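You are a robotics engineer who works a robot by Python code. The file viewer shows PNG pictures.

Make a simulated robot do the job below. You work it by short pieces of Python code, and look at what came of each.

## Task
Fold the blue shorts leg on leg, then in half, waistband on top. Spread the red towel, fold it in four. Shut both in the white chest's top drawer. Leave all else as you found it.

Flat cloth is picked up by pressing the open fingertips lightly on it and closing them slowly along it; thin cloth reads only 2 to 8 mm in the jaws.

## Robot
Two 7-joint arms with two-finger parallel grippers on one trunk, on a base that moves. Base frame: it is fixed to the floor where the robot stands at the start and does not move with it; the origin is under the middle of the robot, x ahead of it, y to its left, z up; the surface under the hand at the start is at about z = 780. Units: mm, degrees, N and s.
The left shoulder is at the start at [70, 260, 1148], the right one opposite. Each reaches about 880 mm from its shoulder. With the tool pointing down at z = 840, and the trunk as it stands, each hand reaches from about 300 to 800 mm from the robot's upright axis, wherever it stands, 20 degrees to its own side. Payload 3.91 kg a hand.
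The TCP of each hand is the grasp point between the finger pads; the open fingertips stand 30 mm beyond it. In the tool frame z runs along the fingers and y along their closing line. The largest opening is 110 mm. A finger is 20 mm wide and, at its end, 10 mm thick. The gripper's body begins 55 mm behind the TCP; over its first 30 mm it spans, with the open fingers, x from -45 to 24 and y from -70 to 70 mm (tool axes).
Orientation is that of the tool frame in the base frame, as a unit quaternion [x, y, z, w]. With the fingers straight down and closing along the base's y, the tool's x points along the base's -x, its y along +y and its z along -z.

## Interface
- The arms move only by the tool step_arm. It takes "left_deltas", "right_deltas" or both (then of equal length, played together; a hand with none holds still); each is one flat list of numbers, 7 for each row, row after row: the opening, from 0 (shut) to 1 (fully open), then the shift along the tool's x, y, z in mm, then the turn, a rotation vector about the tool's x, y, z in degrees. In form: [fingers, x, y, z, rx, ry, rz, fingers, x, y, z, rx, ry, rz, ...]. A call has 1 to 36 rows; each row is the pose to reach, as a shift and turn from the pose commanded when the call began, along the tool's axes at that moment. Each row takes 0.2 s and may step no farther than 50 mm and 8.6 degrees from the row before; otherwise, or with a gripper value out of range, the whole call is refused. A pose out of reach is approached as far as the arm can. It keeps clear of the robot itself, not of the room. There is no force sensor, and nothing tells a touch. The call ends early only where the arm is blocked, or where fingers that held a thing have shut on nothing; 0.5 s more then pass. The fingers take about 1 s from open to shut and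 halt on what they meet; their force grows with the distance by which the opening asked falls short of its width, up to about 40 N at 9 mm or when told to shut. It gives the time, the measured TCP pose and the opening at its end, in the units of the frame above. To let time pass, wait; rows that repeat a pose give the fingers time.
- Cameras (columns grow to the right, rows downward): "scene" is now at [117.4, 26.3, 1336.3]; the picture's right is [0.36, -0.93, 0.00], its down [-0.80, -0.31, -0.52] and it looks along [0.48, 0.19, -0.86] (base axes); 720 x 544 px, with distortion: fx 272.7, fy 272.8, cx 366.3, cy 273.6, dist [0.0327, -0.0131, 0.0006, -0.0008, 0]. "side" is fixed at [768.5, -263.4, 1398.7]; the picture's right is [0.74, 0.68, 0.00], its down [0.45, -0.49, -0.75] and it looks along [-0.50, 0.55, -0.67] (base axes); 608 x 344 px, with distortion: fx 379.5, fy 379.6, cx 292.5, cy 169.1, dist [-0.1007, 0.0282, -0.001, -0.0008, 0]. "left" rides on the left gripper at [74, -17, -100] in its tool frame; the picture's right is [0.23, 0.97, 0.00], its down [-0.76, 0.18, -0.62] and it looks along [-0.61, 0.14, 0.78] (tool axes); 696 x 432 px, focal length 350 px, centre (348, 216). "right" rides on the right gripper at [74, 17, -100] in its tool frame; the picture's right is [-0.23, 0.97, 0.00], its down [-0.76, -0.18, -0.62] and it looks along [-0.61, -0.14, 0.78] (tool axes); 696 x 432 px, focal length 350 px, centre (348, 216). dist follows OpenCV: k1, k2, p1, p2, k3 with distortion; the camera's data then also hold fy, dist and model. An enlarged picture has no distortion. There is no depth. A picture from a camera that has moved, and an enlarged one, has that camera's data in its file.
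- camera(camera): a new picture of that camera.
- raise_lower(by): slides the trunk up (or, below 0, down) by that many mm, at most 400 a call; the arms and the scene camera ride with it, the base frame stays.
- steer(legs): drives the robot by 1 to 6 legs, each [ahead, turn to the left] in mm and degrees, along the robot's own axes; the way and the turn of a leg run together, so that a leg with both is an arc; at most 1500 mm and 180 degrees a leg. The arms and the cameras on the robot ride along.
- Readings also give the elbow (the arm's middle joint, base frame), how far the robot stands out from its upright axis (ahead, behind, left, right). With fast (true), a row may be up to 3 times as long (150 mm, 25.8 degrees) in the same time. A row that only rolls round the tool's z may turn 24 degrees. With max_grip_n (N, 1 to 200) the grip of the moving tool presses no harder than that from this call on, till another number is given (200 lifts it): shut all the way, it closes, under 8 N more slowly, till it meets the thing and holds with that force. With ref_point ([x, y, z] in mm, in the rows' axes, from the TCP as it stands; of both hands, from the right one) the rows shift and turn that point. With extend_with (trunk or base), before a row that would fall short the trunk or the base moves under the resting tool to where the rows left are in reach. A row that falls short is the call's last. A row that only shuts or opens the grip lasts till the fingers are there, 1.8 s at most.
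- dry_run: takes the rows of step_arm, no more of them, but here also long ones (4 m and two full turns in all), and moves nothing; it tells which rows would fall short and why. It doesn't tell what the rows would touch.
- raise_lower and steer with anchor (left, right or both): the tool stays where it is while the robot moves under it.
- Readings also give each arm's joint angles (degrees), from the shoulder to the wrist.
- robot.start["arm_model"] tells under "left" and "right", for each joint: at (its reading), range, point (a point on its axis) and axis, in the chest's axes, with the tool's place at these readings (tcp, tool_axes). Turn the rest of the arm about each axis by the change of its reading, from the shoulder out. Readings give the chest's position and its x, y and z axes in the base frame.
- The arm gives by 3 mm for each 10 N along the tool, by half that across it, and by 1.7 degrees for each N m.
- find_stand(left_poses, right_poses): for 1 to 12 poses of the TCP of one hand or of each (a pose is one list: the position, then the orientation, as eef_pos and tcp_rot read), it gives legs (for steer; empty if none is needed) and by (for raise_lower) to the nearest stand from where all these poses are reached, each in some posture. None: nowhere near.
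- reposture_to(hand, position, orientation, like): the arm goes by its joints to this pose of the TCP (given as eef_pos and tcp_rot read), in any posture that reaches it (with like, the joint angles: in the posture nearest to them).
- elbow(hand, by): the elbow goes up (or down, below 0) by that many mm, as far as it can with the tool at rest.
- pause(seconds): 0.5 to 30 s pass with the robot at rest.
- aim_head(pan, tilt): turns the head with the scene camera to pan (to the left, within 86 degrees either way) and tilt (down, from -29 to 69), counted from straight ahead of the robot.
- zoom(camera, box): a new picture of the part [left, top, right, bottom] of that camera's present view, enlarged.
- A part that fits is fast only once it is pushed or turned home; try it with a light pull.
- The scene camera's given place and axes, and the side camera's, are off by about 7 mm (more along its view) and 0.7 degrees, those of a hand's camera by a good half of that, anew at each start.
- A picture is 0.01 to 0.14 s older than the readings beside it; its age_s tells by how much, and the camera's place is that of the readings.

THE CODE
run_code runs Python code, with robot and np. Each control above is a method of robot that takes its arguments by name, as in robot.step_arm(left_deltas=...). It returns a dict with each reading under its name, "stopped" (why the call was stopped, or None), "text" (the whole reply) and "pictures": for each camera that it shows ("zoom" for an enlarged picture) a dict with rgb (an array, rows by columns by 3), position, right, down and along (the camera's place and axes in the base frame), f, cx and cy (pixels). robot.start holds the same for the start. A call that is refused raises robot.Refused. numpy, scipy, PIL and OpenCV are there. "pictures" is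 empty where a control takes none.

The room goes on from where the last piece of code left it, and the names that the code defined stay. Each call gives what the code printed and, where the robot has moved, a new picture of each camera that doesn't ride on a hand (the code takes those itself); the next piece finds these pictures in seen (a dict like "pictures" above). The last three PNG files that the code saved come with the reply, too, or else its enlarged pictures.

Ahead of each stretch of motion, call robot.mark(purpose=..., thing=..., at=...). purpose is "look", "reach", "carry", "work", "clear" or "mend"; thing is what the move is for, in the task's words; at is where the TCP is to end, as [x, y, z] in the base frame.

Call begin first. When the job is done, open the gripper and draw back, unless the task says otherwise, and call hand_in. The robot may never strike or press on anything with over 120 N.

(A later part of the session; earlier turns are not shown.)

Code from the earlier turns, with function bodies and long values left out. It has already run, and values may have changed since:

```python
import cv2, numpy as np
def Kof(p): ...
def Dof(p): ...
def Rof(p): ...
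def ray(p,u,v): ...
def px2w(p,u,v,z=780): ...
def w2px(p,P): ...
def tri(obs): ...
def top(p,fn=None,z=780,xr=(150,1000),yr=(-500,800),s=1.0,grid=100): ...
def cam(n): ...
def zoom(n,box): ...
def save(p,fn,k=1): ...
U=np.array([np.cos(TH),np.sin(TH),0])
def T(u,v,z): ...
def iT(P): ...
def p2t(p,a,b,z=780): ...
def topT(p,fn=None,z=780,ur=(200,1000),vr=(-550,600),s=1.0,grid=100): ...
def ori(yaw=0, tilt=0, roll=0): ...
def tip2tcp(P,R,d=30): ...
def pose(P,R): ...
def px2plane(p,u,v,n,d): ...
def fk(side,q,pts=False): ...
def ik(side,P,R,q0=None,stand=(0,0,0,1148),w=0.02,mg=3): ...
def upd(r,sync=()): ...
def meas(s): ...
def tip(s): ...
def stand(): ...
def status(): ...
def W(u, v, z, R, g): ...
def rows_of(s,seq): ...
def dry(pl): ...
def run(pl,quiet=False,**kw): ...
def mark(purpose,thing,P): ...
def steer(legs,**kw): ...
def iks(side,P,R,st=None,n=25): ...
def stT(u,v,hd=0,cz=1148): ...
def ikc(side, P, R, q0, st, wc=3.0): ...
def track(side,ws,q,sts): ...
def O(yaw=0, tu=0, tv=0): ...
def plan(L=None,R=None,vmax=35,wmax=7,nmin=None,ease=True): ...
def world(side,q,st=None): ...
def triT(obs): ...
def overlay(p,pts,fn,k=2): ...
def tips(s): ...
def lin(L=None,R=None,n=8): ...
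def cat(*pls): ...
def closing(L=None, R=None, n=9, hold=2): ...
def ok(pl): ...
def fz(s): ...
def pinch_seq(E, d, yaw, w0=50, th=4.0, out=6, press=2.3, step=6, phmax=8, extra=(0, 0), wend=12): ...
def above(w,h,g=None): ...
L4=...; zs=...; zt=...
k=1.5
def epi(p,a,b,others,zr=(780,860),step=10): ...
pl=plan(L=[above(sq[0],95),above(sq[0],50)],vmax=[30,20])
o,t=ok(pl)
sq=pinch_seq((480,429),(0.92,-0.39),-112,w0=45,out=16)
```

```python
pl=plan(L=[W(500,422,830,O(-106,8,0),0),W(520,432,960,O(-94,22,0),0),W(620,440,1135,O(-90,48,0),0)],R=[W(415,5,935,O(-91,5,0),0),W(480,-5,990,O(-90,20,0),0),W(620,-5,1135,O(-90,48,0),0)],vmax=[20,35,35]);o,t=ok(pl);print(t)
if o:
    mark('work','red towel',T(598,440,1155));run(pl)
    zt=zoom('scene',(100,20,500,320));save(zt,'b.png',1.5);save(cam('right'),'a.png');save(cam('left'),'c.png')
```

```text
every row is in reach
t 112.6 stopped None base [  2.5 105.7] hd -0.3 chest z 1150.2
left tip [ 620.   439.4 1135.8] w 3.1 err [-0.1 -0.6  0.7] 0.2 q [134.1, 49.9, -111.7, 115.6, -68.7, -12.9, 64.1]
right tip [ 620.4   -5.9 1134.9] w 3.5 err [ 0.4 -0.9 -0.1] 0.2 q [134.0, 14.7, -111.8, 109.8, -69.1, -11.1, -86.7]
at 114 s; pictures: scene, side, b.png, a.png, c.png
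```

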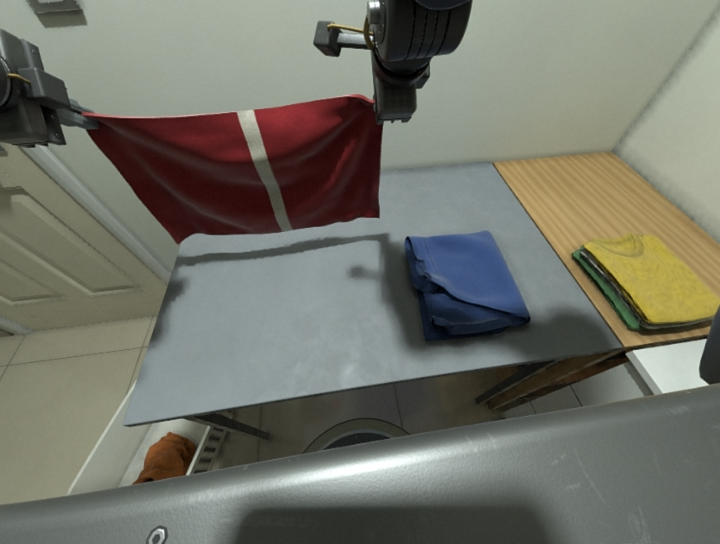

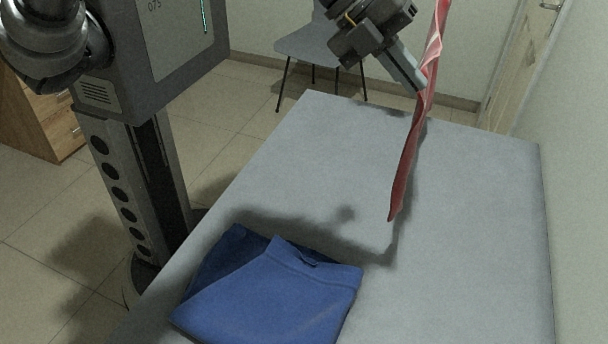

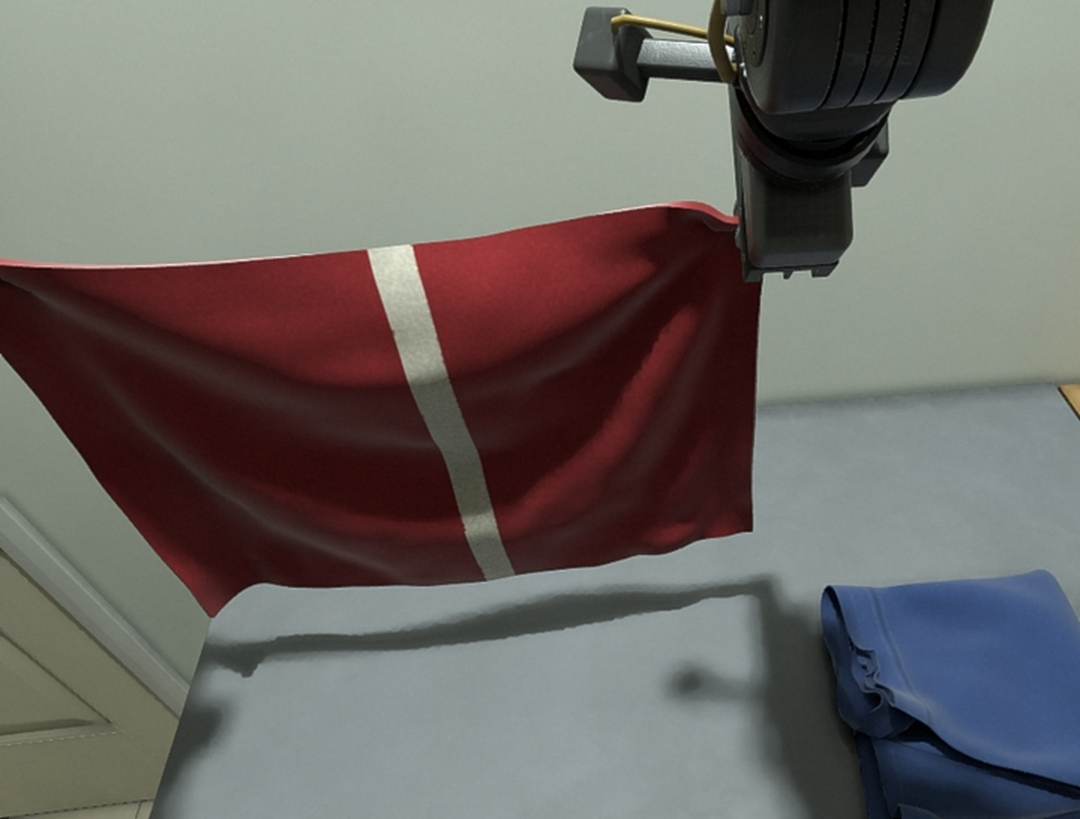

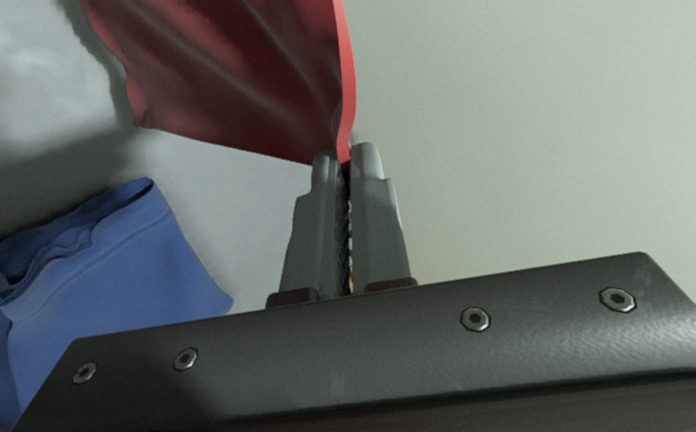

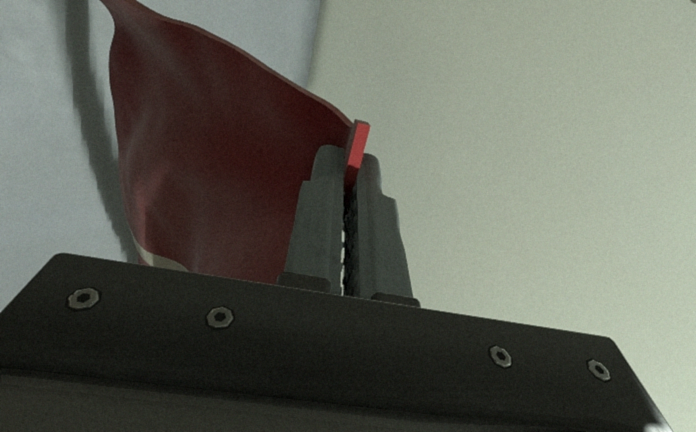

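```python
S=cam('scene');D=cam('side')
print('bottom right',triT([(zt,752/1.5,531/1.5),(D,389,222)]))
for nm,(a,b) in {'bl':(212,617),'br':(752,531),'stripe top':(390,246),'stripe bot':(500,577),'hump':(690,203),'top l':(150,266)}.items():
    print(nm,iT(px2plane(zt,a/1.5,b/1.5,U,620)))
```

```text
bottom right (array([625.3, -13.6, 864.5]), array([2.6, 2.6]))
bl [620.  473.6 837.4]
br [620.  -10.6 872.5]
stripe top [ 620.   217.8 1130.8]
stripe bot [620.  219.3 848.7]
hump [ 620.    38.1 1143.2]
top l [ 620.  354. 1129.]
at 116 s; pictures: none, as the robot has not moved
```

```python
prof=[(735,1095,48),(715,1040,45),(610,975,38),(495,890,28),(420,818,18),(392,793,14)]
pl=plan(L=[W(u,447,z,O(-90,t,0),0) for u,z,t in prof],R=[W(u,-7,z,O(-90,t,0),0) for u,z,t in prof],vmax=[35,25,32,32,25,14]);o,t=ok(pl);print(len(pl['left']),t)
if o:
    mark('work','red towel',T(385,447,822));run(pl)
    S=cam('scene');topT(S,'a.png',z=785,ur=(250,800),vr=(-150,550),s=1.6,grid=50);zs=zoom('side',(240,80,500,300));save(zs,'b.png',1.6)
```

```text
22 every row is in reach
t 120.8 stopped None base [  2.5 105.7] hd -0.3 chest z 1151.2
left tip [392.1 446.2 792.6] w 3.1 err [-0.  -0.9 -0.4] 0.3 q [99.9, 55.4, -124.8, 138.8, -64.7, -29.7, 78.1]
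right tip [391.7  -7.3 793.3] w 2.8 err [-0.3 -0.2  0.3] 0.2 q [100.9, 4.7, -122.9, 132.9, -66.5, -24.3, -56.5]
at 121 s; pictures: scene, side, a.png, b.png
```

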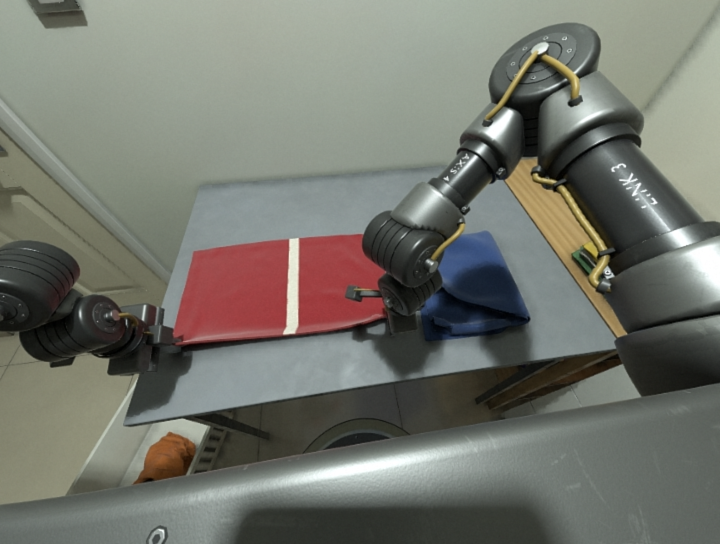

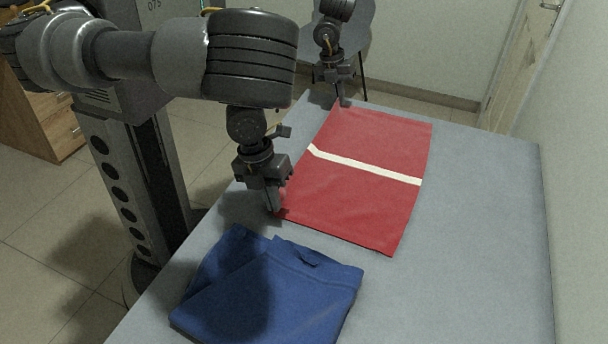

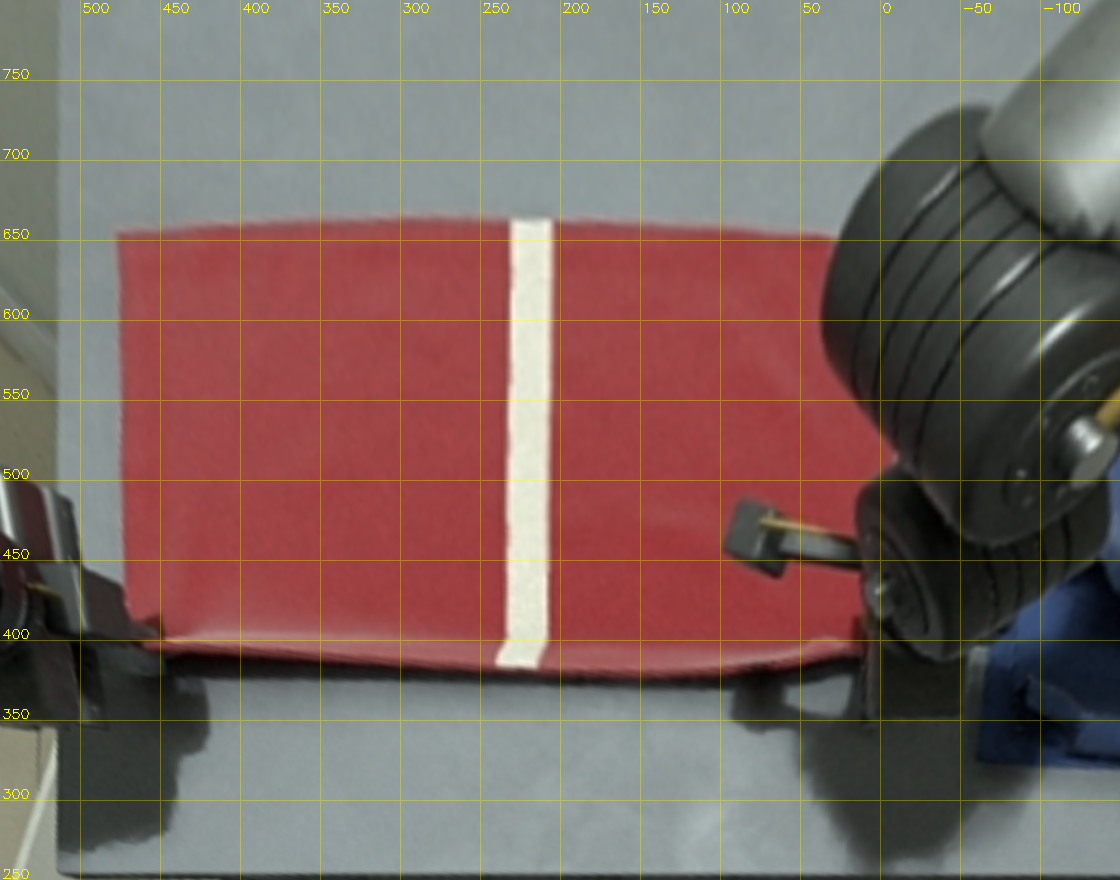

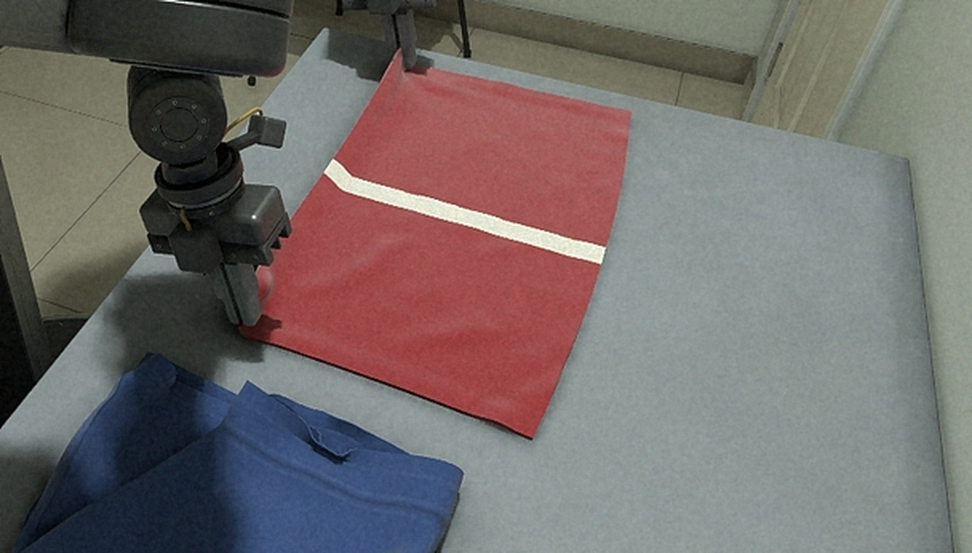

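```python
def both(prof,vl,vr,yl=-90,yr=-90,**kw):
    return plan(L=[W(u,vl,z,O(yl,t,0),g) for u,z,t,g in prof],R=[W(u,vr,z,O(yr,t,0),g) for u,z,t,g in prof],**kw)
pl=plan(L=[W(374,447,792,O(-90,5,0),36),W(356,447,793,O(-90,0,0),40),W(365,447,840,O(-90,0,0),42),W(500,447,885,O(-90,0,0),44),W(635,446,850,O(-90,-3,0),44)],
        R=[W(374,-7,792,O(-90,5,0),36),W(356,-7,793,O(-90,0,0),40),W(365,-7,840,O(-90,0,0),42),W(500,-5,885,O(-90,0,0),44),W(632,-3,850,O(-90,-3,0),44)],vmax=[10,12,25,40,40],nmin=[3,1,1,1,1]);o,t=ok(pl);print(len(pl['left']),t)
if o:
    mark('clear','red towel',T(635,446,880));run(pl)
    S=cam('scene');topT(S,'a.png',z=785,ur=(250,800),vr=(-150,550),s=1.6,grid=50)
    L5=cam('left');R5=cam('right');topT(L5,'b.png',z=785,ur=(560,720),vr=(340,520),s=4,grid=25);topT(R5,'c.png',z=785,ur=(560,720),vr=(-100,80),s=4,grid=25)
```

```text
14 every row is in reach
t 124.1 stopped None base [  2.4 105.7] hd -0.3 chest z 1149.7
left tip [635.1 445.7 850.2] w 43.4 err [ 0.2 -0.2  0.2] 0.3 q [102.9, 25.3, -126.5, 62.8, -69.7, 26.2, 38.1]
right tip [631.5  -3.4 849.7] w 43.4 err [-0.5 -0.4 -0.3] 0.2 q [103.8, -0.9, -130.7, 60.2, -60.9, 34.3, -116.5]
at 124 s; pictures: scene, side, a.png, b.png, c.png
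```

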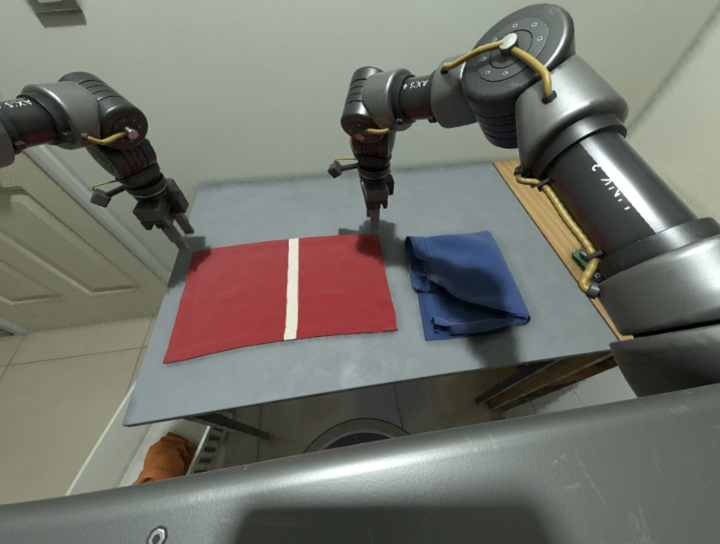

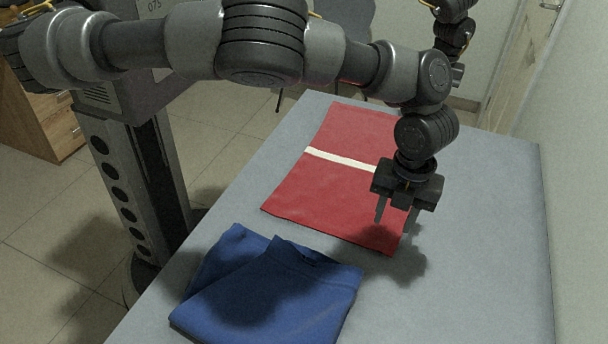

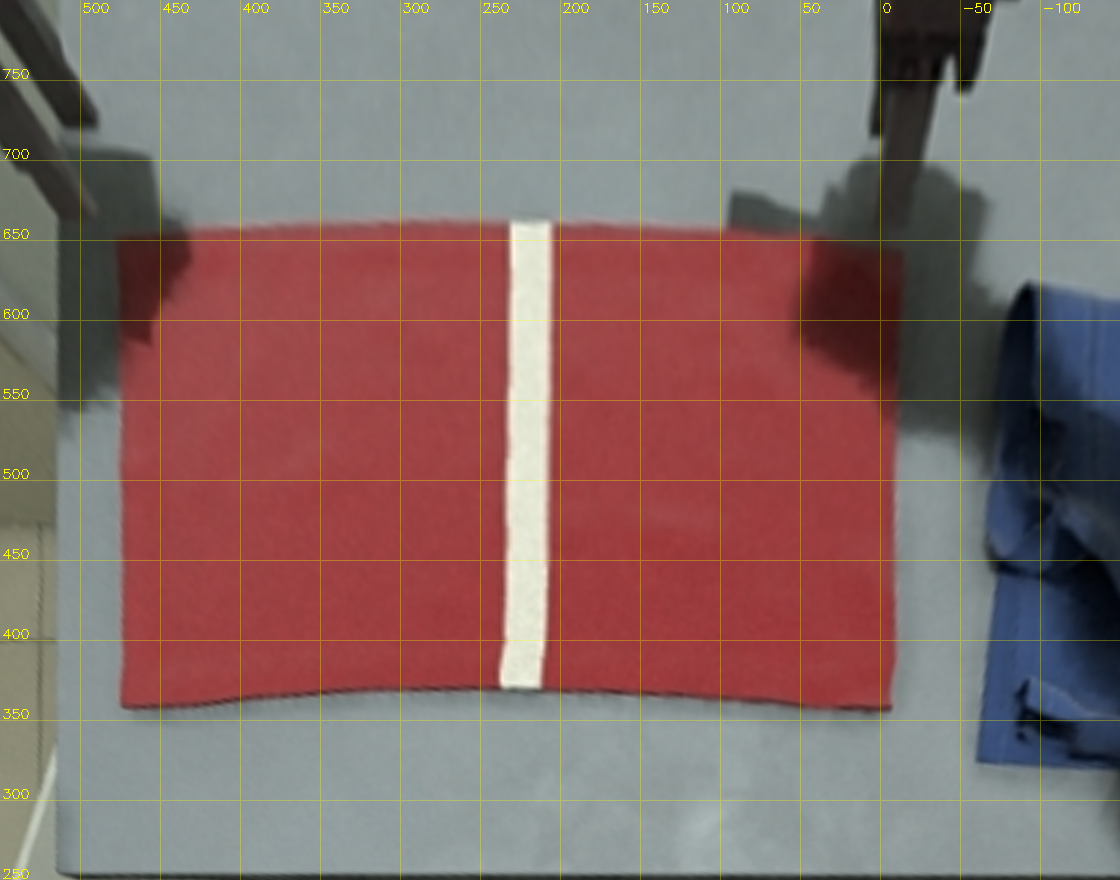

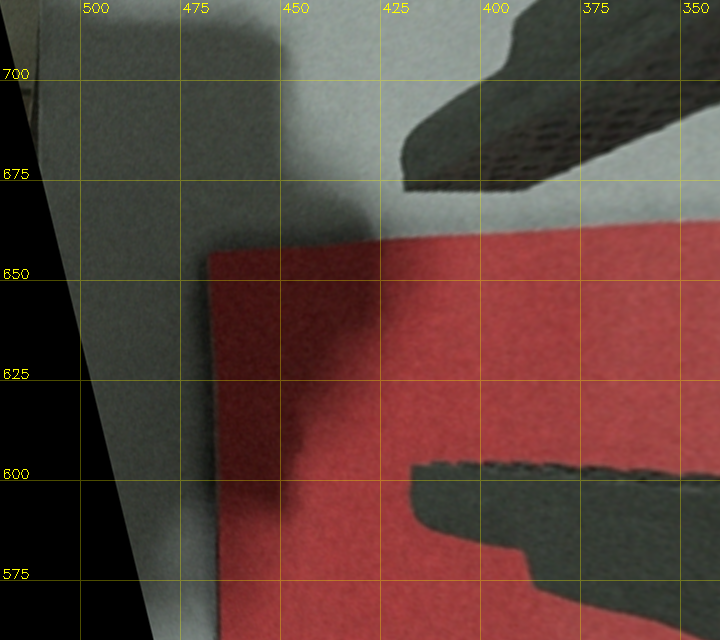

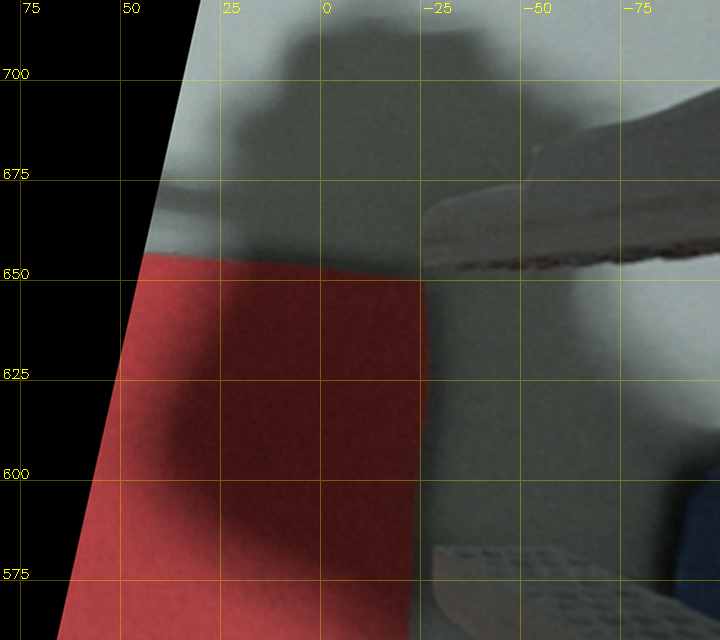

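```python
sl=pinch_seq((658.5,446),(-1,0),-90,w0=44,out=6);sr=pinch_seq((652.5,-4),(-1,0),-90,w0=44,out=6)
pl=plan(L=[above(sl[0],16),sl[0]],R=[above(sr[0],16),sr[0]],vmax=[20,7]);o,t=ok(pl);print(t)
if o:
    mark('reach','red towel',sl[0][0]);run(pl);print(fz('left'),fz('right'))
    mark('work','red towel',sl[-1][0]);run({'left':sl[1:],'right':sr[1:]});print(fz('left'),fz('right'))
    save(cam('left'),'a.png');save(cam('right'),'b.png')
```

```text
every row is in reach
t 125.8 stopped None base [  2.5 105.7] hd -0.3 chest z 1151.9
left tip [642.4 445.2 782.5] w 43.0 err [-0.2 -0.8  2.1] 0.2 q [94.3, 21.3, -128.4, 52.9, -65.2, 27.1, 35.4]
right tip [636.8  -4.9 782.4] w 43.8 err [ 0.2 -1.   2. ] 0.3 q [94.0, -3.6, -131.0, 48.7, -61.6, 32.8, -122.7]
[array([617.9, 445.1, 784.3]), array([666.8, 445.2, 780.7])] [array([611.9,  -4.9, 784.2]), array([661.6,  -4.9, 780.5])]
t 137.7 stopped None base [  2.5 105.7] hd -0.3 chest z 1151.8
left tip [626.8 445.6 783. ] w 5.2 err [ 0.4 -0.3  3.2] 0.3 q [94.2, 20.2, -129.8, 51.5, -68.1, 30.8, 33.8]
right tip [621.1  -4.3 782.4] w 8.8 err [ 0.5 -0.5  2.6] 0.4 q [94.0, -4.0, -131.5, 48.6, -63.3, 36.2, -123.3]
[array([621.3, 445.6, 783.8]), array([632.4, 445.7, 782.2])] [array([613.8,  -4.3, 783.4]), array([628.5,  -4.3, 781.4])]
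at 138 s; pictures: scene, side, a.png, b.png
```

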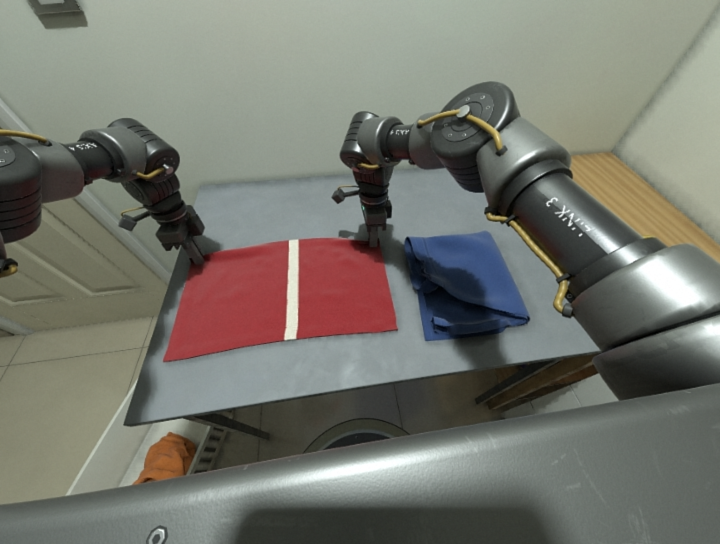

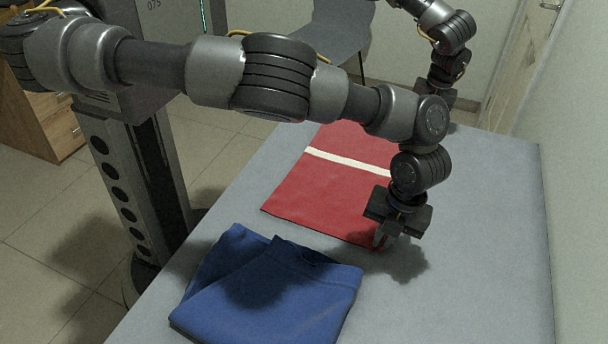

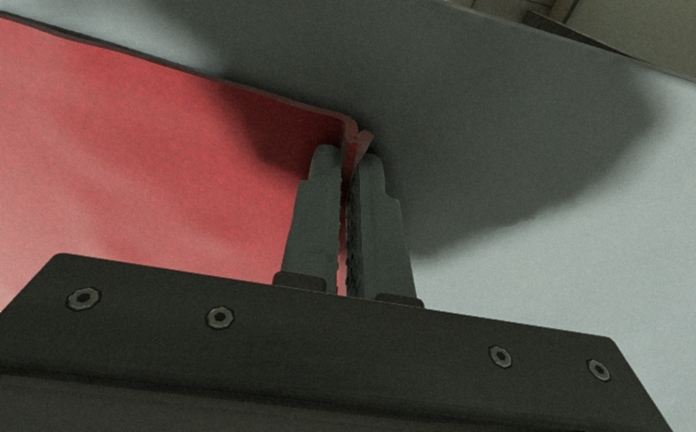

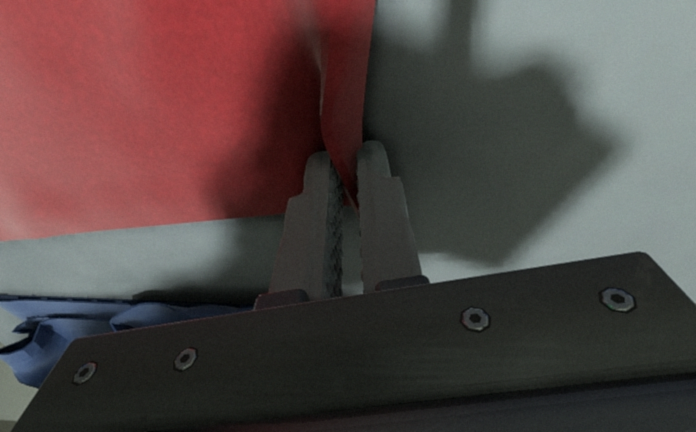

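```python
prof=[(620,812,-5,0),(580,872,3,0),(515,892,12,0),(452,860,19,0),(408,804,21,0)]
pl=plan(L=[W(u,v,z,O(-90,t,0),g) for (u,z,t,g),v in zip(prof,(446,446,445,445,444.5))],R=[W(u,v,z,O(-90,t,0),g) for (u,z,t,g),v in zip(prof,(-4,-4,-3,-3,-2.5))],vmax=[16,26,28,26,18]);o,t=ok(pl);print(len(pl['left']),t)
if o:
    mark('work','red towel',T(397,444,832));run(pl)
    S=cam('scene');topT(S,'a.png',z=787,ur=(250,650),vr=(-150,550),s=1.6,grid=50);save(cam('left'),'b.png');save(zoom('side',(240,80,440,260)),'c.png',1.5)
```

```text
16 every row is in reach
t 141.4 stopped None base [  2.5 105.7] hd -0.3 chest z 1150.0
left tip [408.1 444.1 804.3] w 4.2 err [ 0.2 -0.5  0.3] 0.3 q [98.1, 56.5, -121.2, 141.1, -66.9, -36.4, 79.8]
right tip [407.4  -2.9 803.9] w 4.2 err [-0.5 -0.6 -0. ] 0.4 q [101.6, 1.9, -122.8, 134.6, -71.4, -29.7, -49.9]
at 141 s; pictures: scene, side, a.png, b.png, c.png
```

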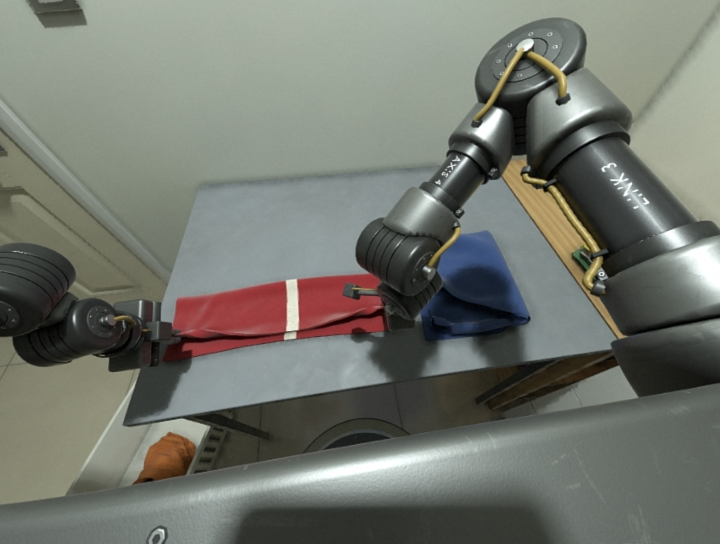

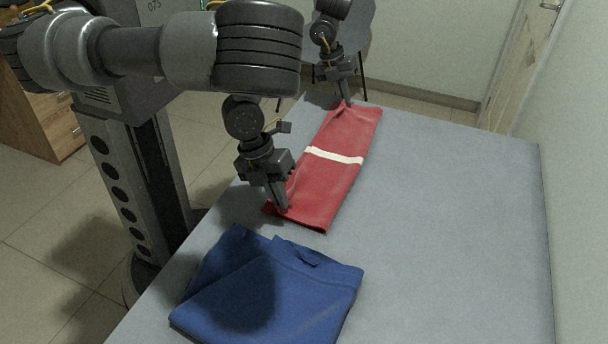

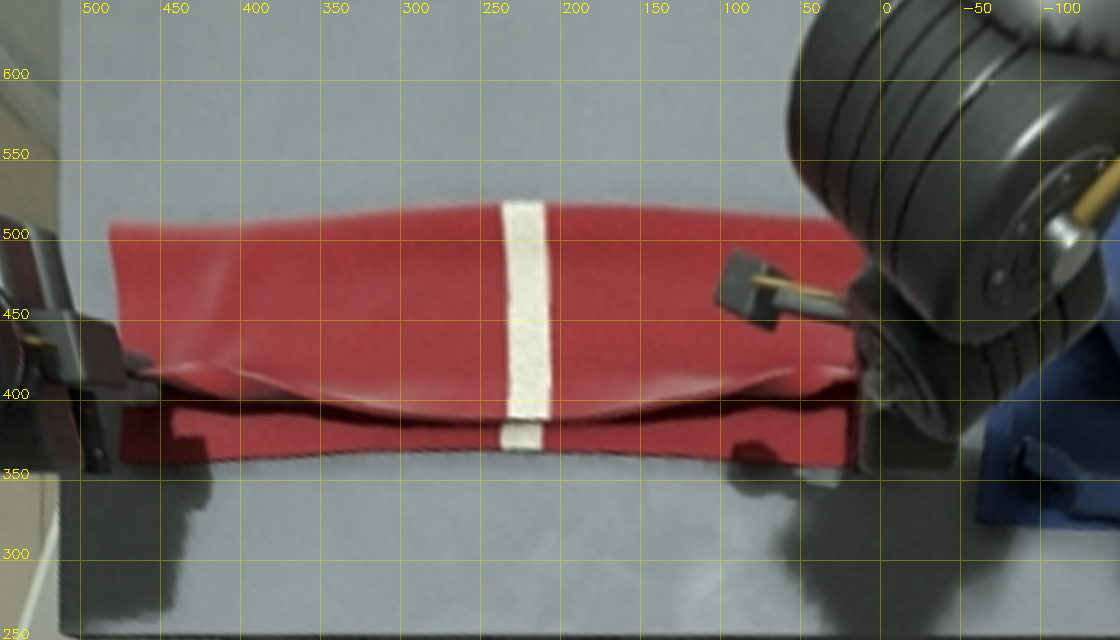

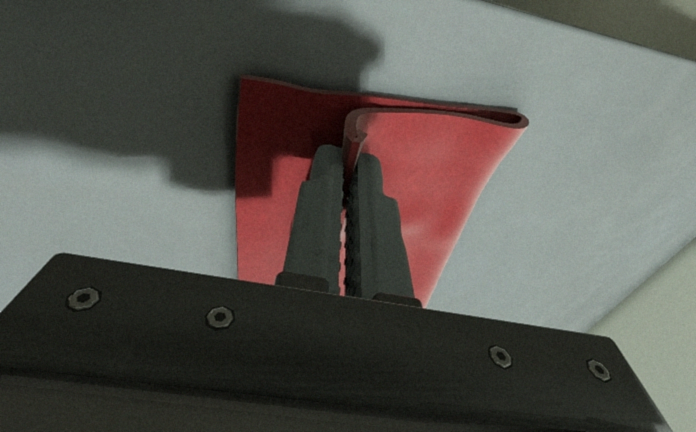

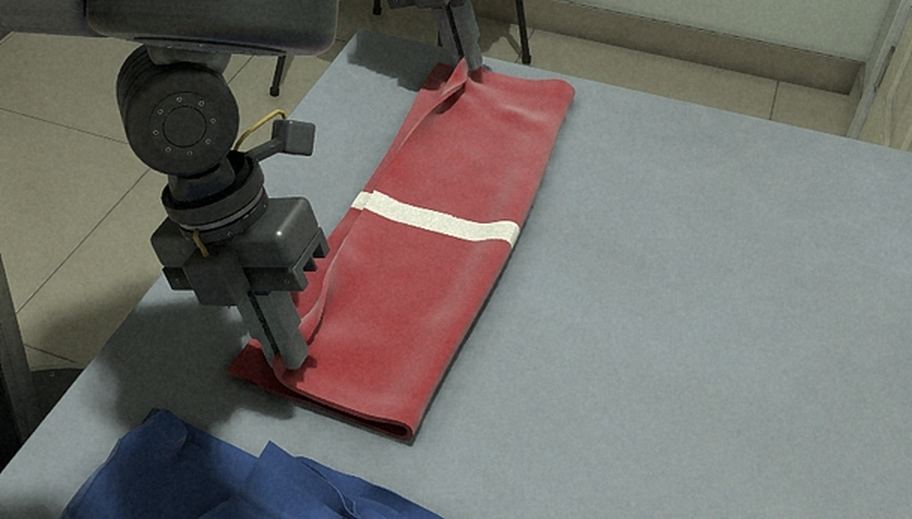

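```python
prof=[(402,797,18,0),(388,798,10,30),(380,798,6,46)]
pl=both(prof,444.5,-2.5,vmax=10,nmin=[2,2,2]);o,t=ok(pl);print(len(pl['left']),t)
if o:
    mark('clear','red towel',T(377,444,828));run(pl)
    save(cam('left'),'a.png');save(cam('right'),'b.png')
```

```text
6 every row is in reach
t 143.0 stopped None base [  2.5 105.7] hd -0.3 chest z 1148.2
left tip [380.3 443.7 799. ] w 45.8 err [ 0.3 -1.   1. ] 0.4 q [101.5, 54.3, -122.1, 136.8, -68.2, -17.6, 79.0]
right tip [380.   -3.2 797.8] w 46.2 err [ 0.  -0.7 -0.2] 0.1 q [100.5, 8.7, -118.2, 130.2, -65.5, -13.8, -62.9]
at 143 s; pictures: scene, side, a.png, b.png
```

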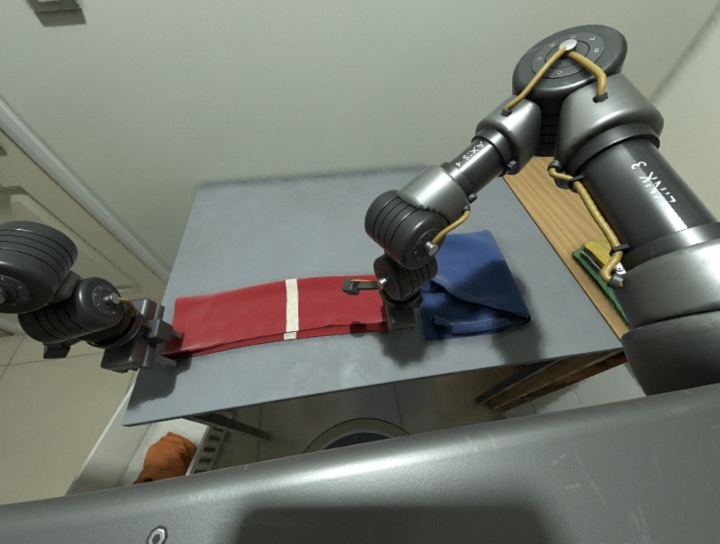

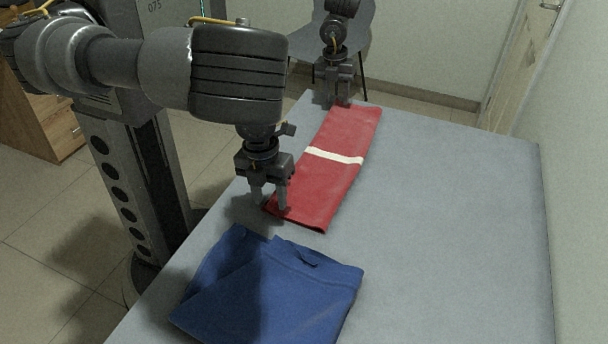

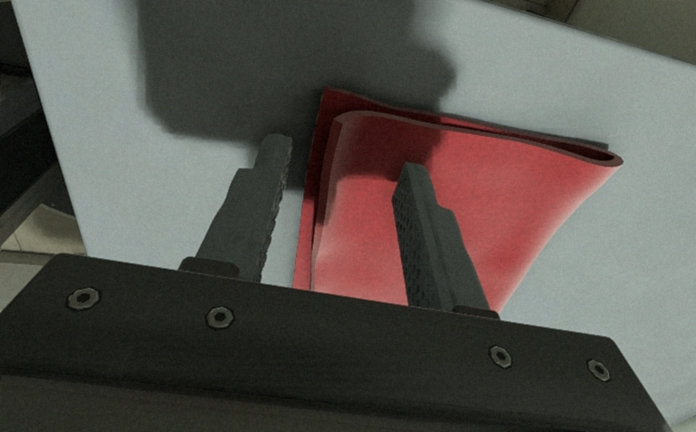

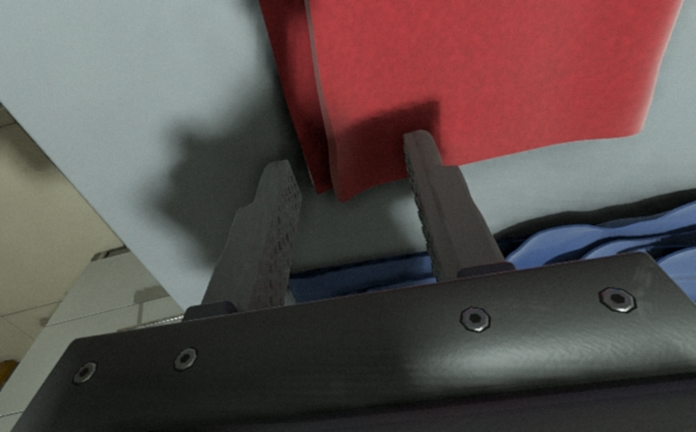

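```python
pl=plan(L=[W(362,444.5,794,O(-90,0,0),46),W(342,444.5,795,O(-90,-3,0),46),W(352,446,835,O(-100,-2,0),48),W(410,450,865,O(-145,0,0),52),W(438,448,840,O(-180,0,-7),54)],
        R=[W(362,-2.5,794,O(-90,0,0),46),W(342,-2.5,795,O(-90,-3,0),46),W(352,-5,845,O(-100,-2,0),50),W(420,-150,920,O(-145,0,0),70),W(465,-290,920,O(-183,0,0),80)],vmax=[12,12,25,40,40],wmax=8);o,t=ok(pl);print(len(pl['left']),t)
if o:
    mark('reach','red towel',T(438,452,870));run(pl)
    S=cam('scene');topT(S,'a.png',z=789,ur=(250,650),vr=(-400,550),s=1.3,grid=50);L5=cam('left');topT(L5,'b.png',z=786,ur=(330,540),vr=(340,520),s=4,grid=25);R5=cam('right');save(R5,'c.png',1.3)
```

```text
18 every row is in reach
t 147.0 stopped None base [  2.5 105.7] hd -0.3 chest z 1149.9
left tip [437.7 447.2 840.2] w 54.9 err [-0.4 -0.8  0.2] 0.5 q [107.0, 56.1, -118.8, 121.1, -66.4, 3.6, -26.3]
right tip [ 464.8 -290.9  918.6] w 79.4 err [-0.1 -1.1 -1.4] 0.4 q [121.7, 53.1, -124.8, 113.0, -74.8, 14.1, -31.3]
at 147 s; pictures: scene, side, a.png, b.png, c.png
```

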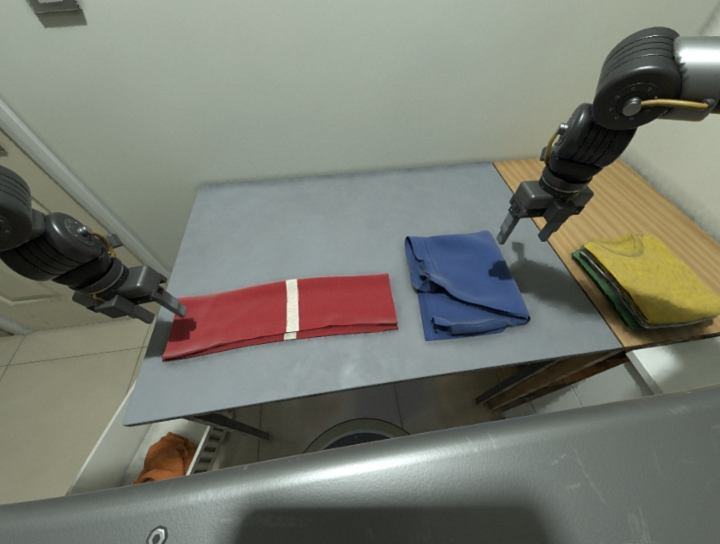

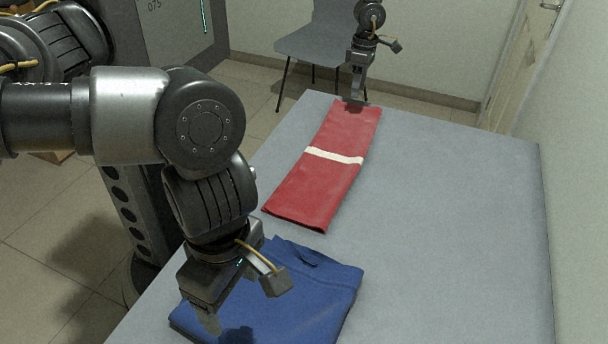

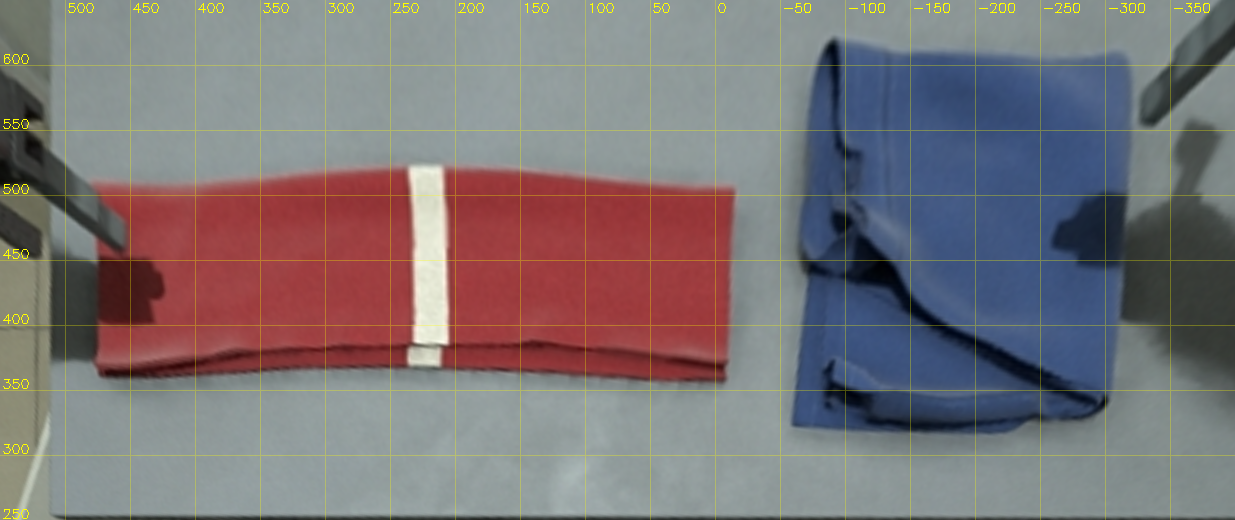

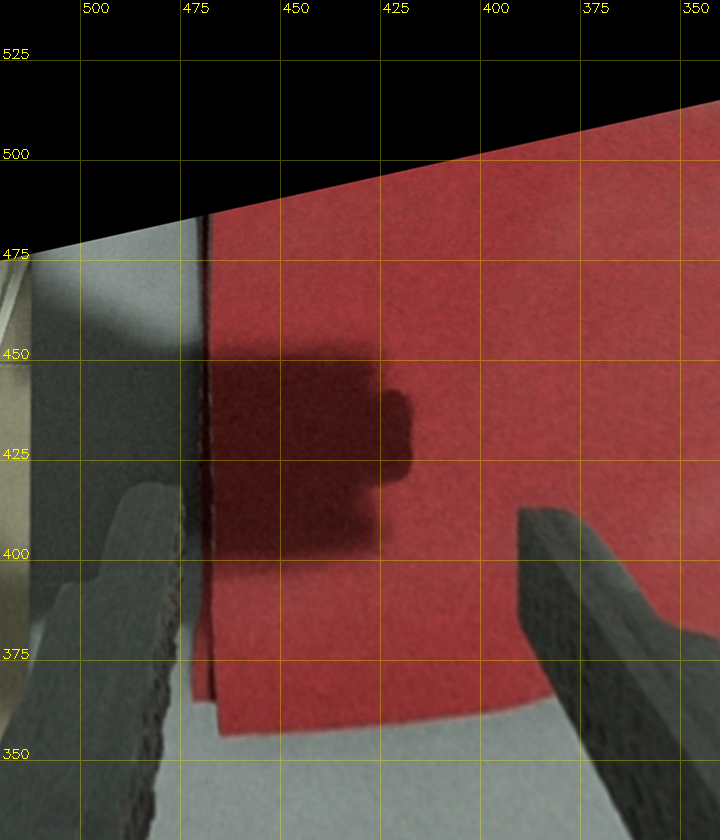

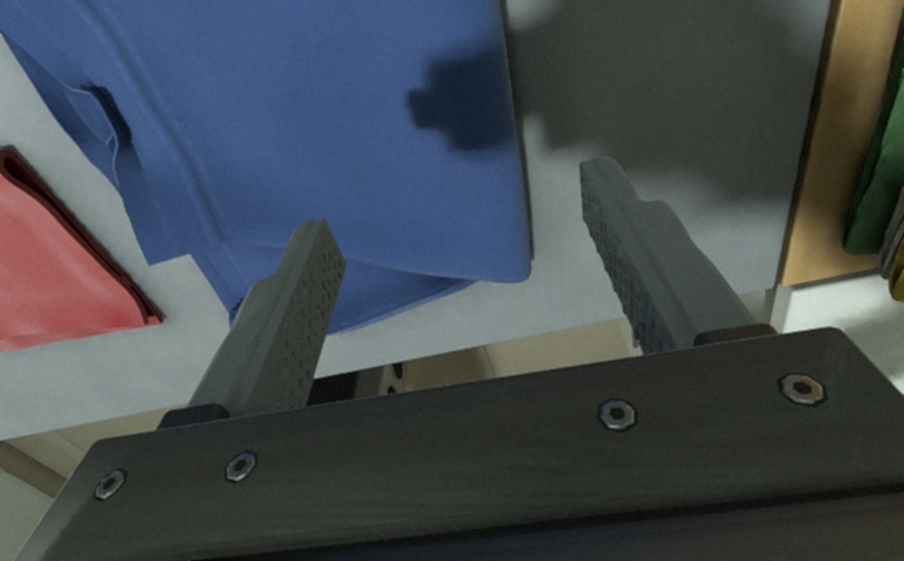

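```python
sl=pinch_seq((436,470),(0,-1),-180,w0=54,th=7.6,out=6,phmax=14,wend=16)
pl=plan(L=[above(sl[0],16),sl[0]],vmax=[20,7]);o,t=ok(pl);print(t)
if o:
    mark('reach','red towel',sl[0][0]);run(pl);print(fz('left'))
    mark('work','red towel',sl[-1][0]);run({'left':sl[1:]});print(fz('left'))
    save(cam('left'),'a.png',1.3)
    pl=plan(L=[W(436,425,820,O(-180,0,-10),0),W(437,385,900,O(-180,0,-4),0),W(438,310,962,O(-180,0,3),0),W(438,225,975,O(-180,0,8),0),W(438,130,925,O(-180,0,14),0),W(438,70,860,O(-180,0,18),0),W(438,42,815,O(-180,0,20),0)],vmax=[16,30,34,34,34,28,16]);print(ok(pl))
```

```text
every row is in reach
t 148.5 stopped None base [  2.5 105.7] hd -0.3 chest z 1150.1
left tip [436.3 448.3 784.6] w 54.9 err [ 0.3 -0.8  2.4] 0.4 q [98.7, 55.2, -119.9, 117.4, -61.5, -2.3, -30.0]
right tip [ 464.3 -291.2  918.7] w 79.4 err [-0.6 -1.4 -1.3] 0.4 q [121.7, 53.1, -124.8, 113.1, -74.8, 14.0, -31.3]
[array([436.3, 478.6, 781. ]), array([436.4, 418.1, 788.2])]
t 151.1 stopped None base [  2.5 105.7] hd -0.3 chest z 1149.9
left tip [436.2 429.2 784.4] w 8.4 err [ 0.1 -0.6  3.1] 0.5 q [96.6, 58.0, -117.9, 116.8, -56.3, 1.0, -33.3]
right tip [ 464.3 -291.   918.7] w 79.4 err [-0.6 -1.2 -1.3] 0.4 q [121.7, 53.1, -124.8, 113.1, -74.8, 14.0, -31.3]
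[array([436.1, 436.2, 782.7]), array([436.2, 422.3, 786.2])]
(False, 'left hand would fall short: row 21, 22, 23 (row 21: joint 2, 5 at its end (1 is at the shoulder); short by 17.0 mm and 1.0 degrees; no clear posture reaches the last pose from here; it does with the tool turned by [-7.0, -13.0, -4.0] degrees about the base axes; with extend_with the robot looks for a place from which the rows are in reach)')
at 151 s; pictures: scene, side, a.png
```

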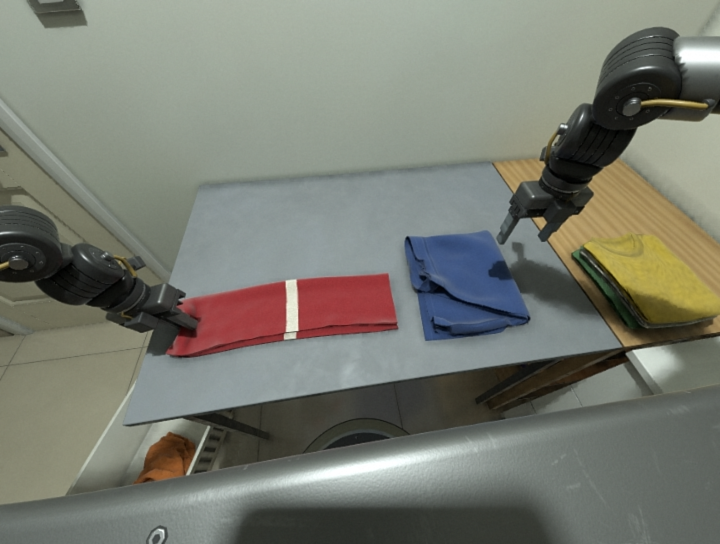

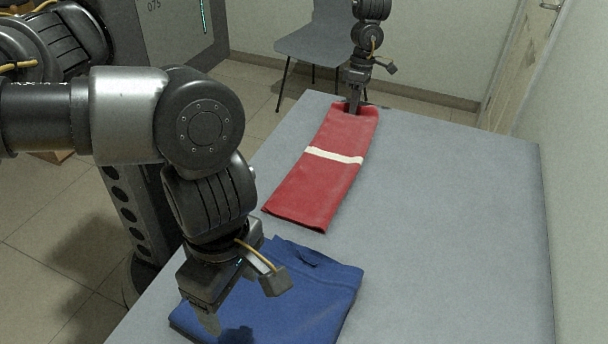

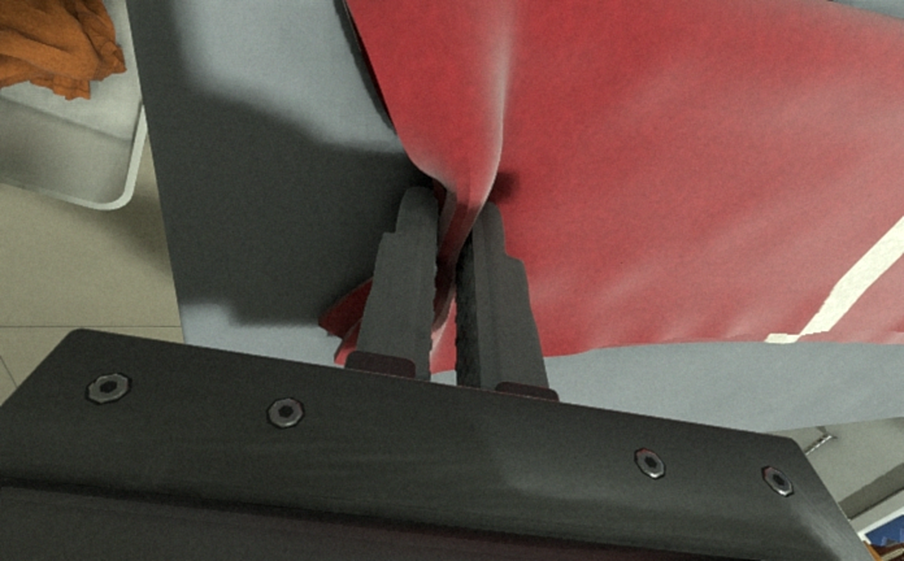

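```python
pl=plan(L=[W(436,425,820,O(-180,0,-10),0),W(437,385,895,O(-180,0,-2),0),W(438,315,950,O(-180,0,8),0),W(438,240,965,O(-180,0,16),0)],vmax=[16,30,34,34]);o,t=ok(pl);print(t)
for hd in(-20,-28):
    w=W(438,35,815,O(-180,0,38),0);print(hd,ikc('left',w[0],w[1],[100,-10,-140,90,-80,15,0],stT(2.5,105.7,hd)))
if o:
    mark('work','red towel',T(438,232,994));run(pl)
    save(cam('left'),'a.png',1.3);save(zoom('side',(240,20,460,260)),'c.png',1.5)
```

```text
every row is in reach
-20 (array([ 101. ,  -22. , -132.6,   78.5,  -83. ,   35.1,   16.4]), np.float64(3.0590073384392653), np.float64(1.0000000000000036))
-28 (array([ 104.4,  -14. , -136.1,   90.9,  -74. ,   36.1,   28.2]), np.float64(0.09398551112991238), np.float64(9.001150911798716))
t 154.0 stopped None base [  2.5 105.7] hd -0.3 chest z 1149.2
left tip [438.5 239.2 964.9] w 7.0 err [ 0.6 -0.7 -0. ] 0.4 q [126.2, 4.9, -117.9, 115.4, -70.0, 27.4, 12.6]
right tip [ 465.1 -290.9  919.1] w 79.4 err [ 0.2 -1.1 -0.9] 0.3 q [121.9, 53.1, -124.7, 113.1, -74.9, 14.1, -31.3]
at 155 s; pictures: scene, side, a.png, c.png
```

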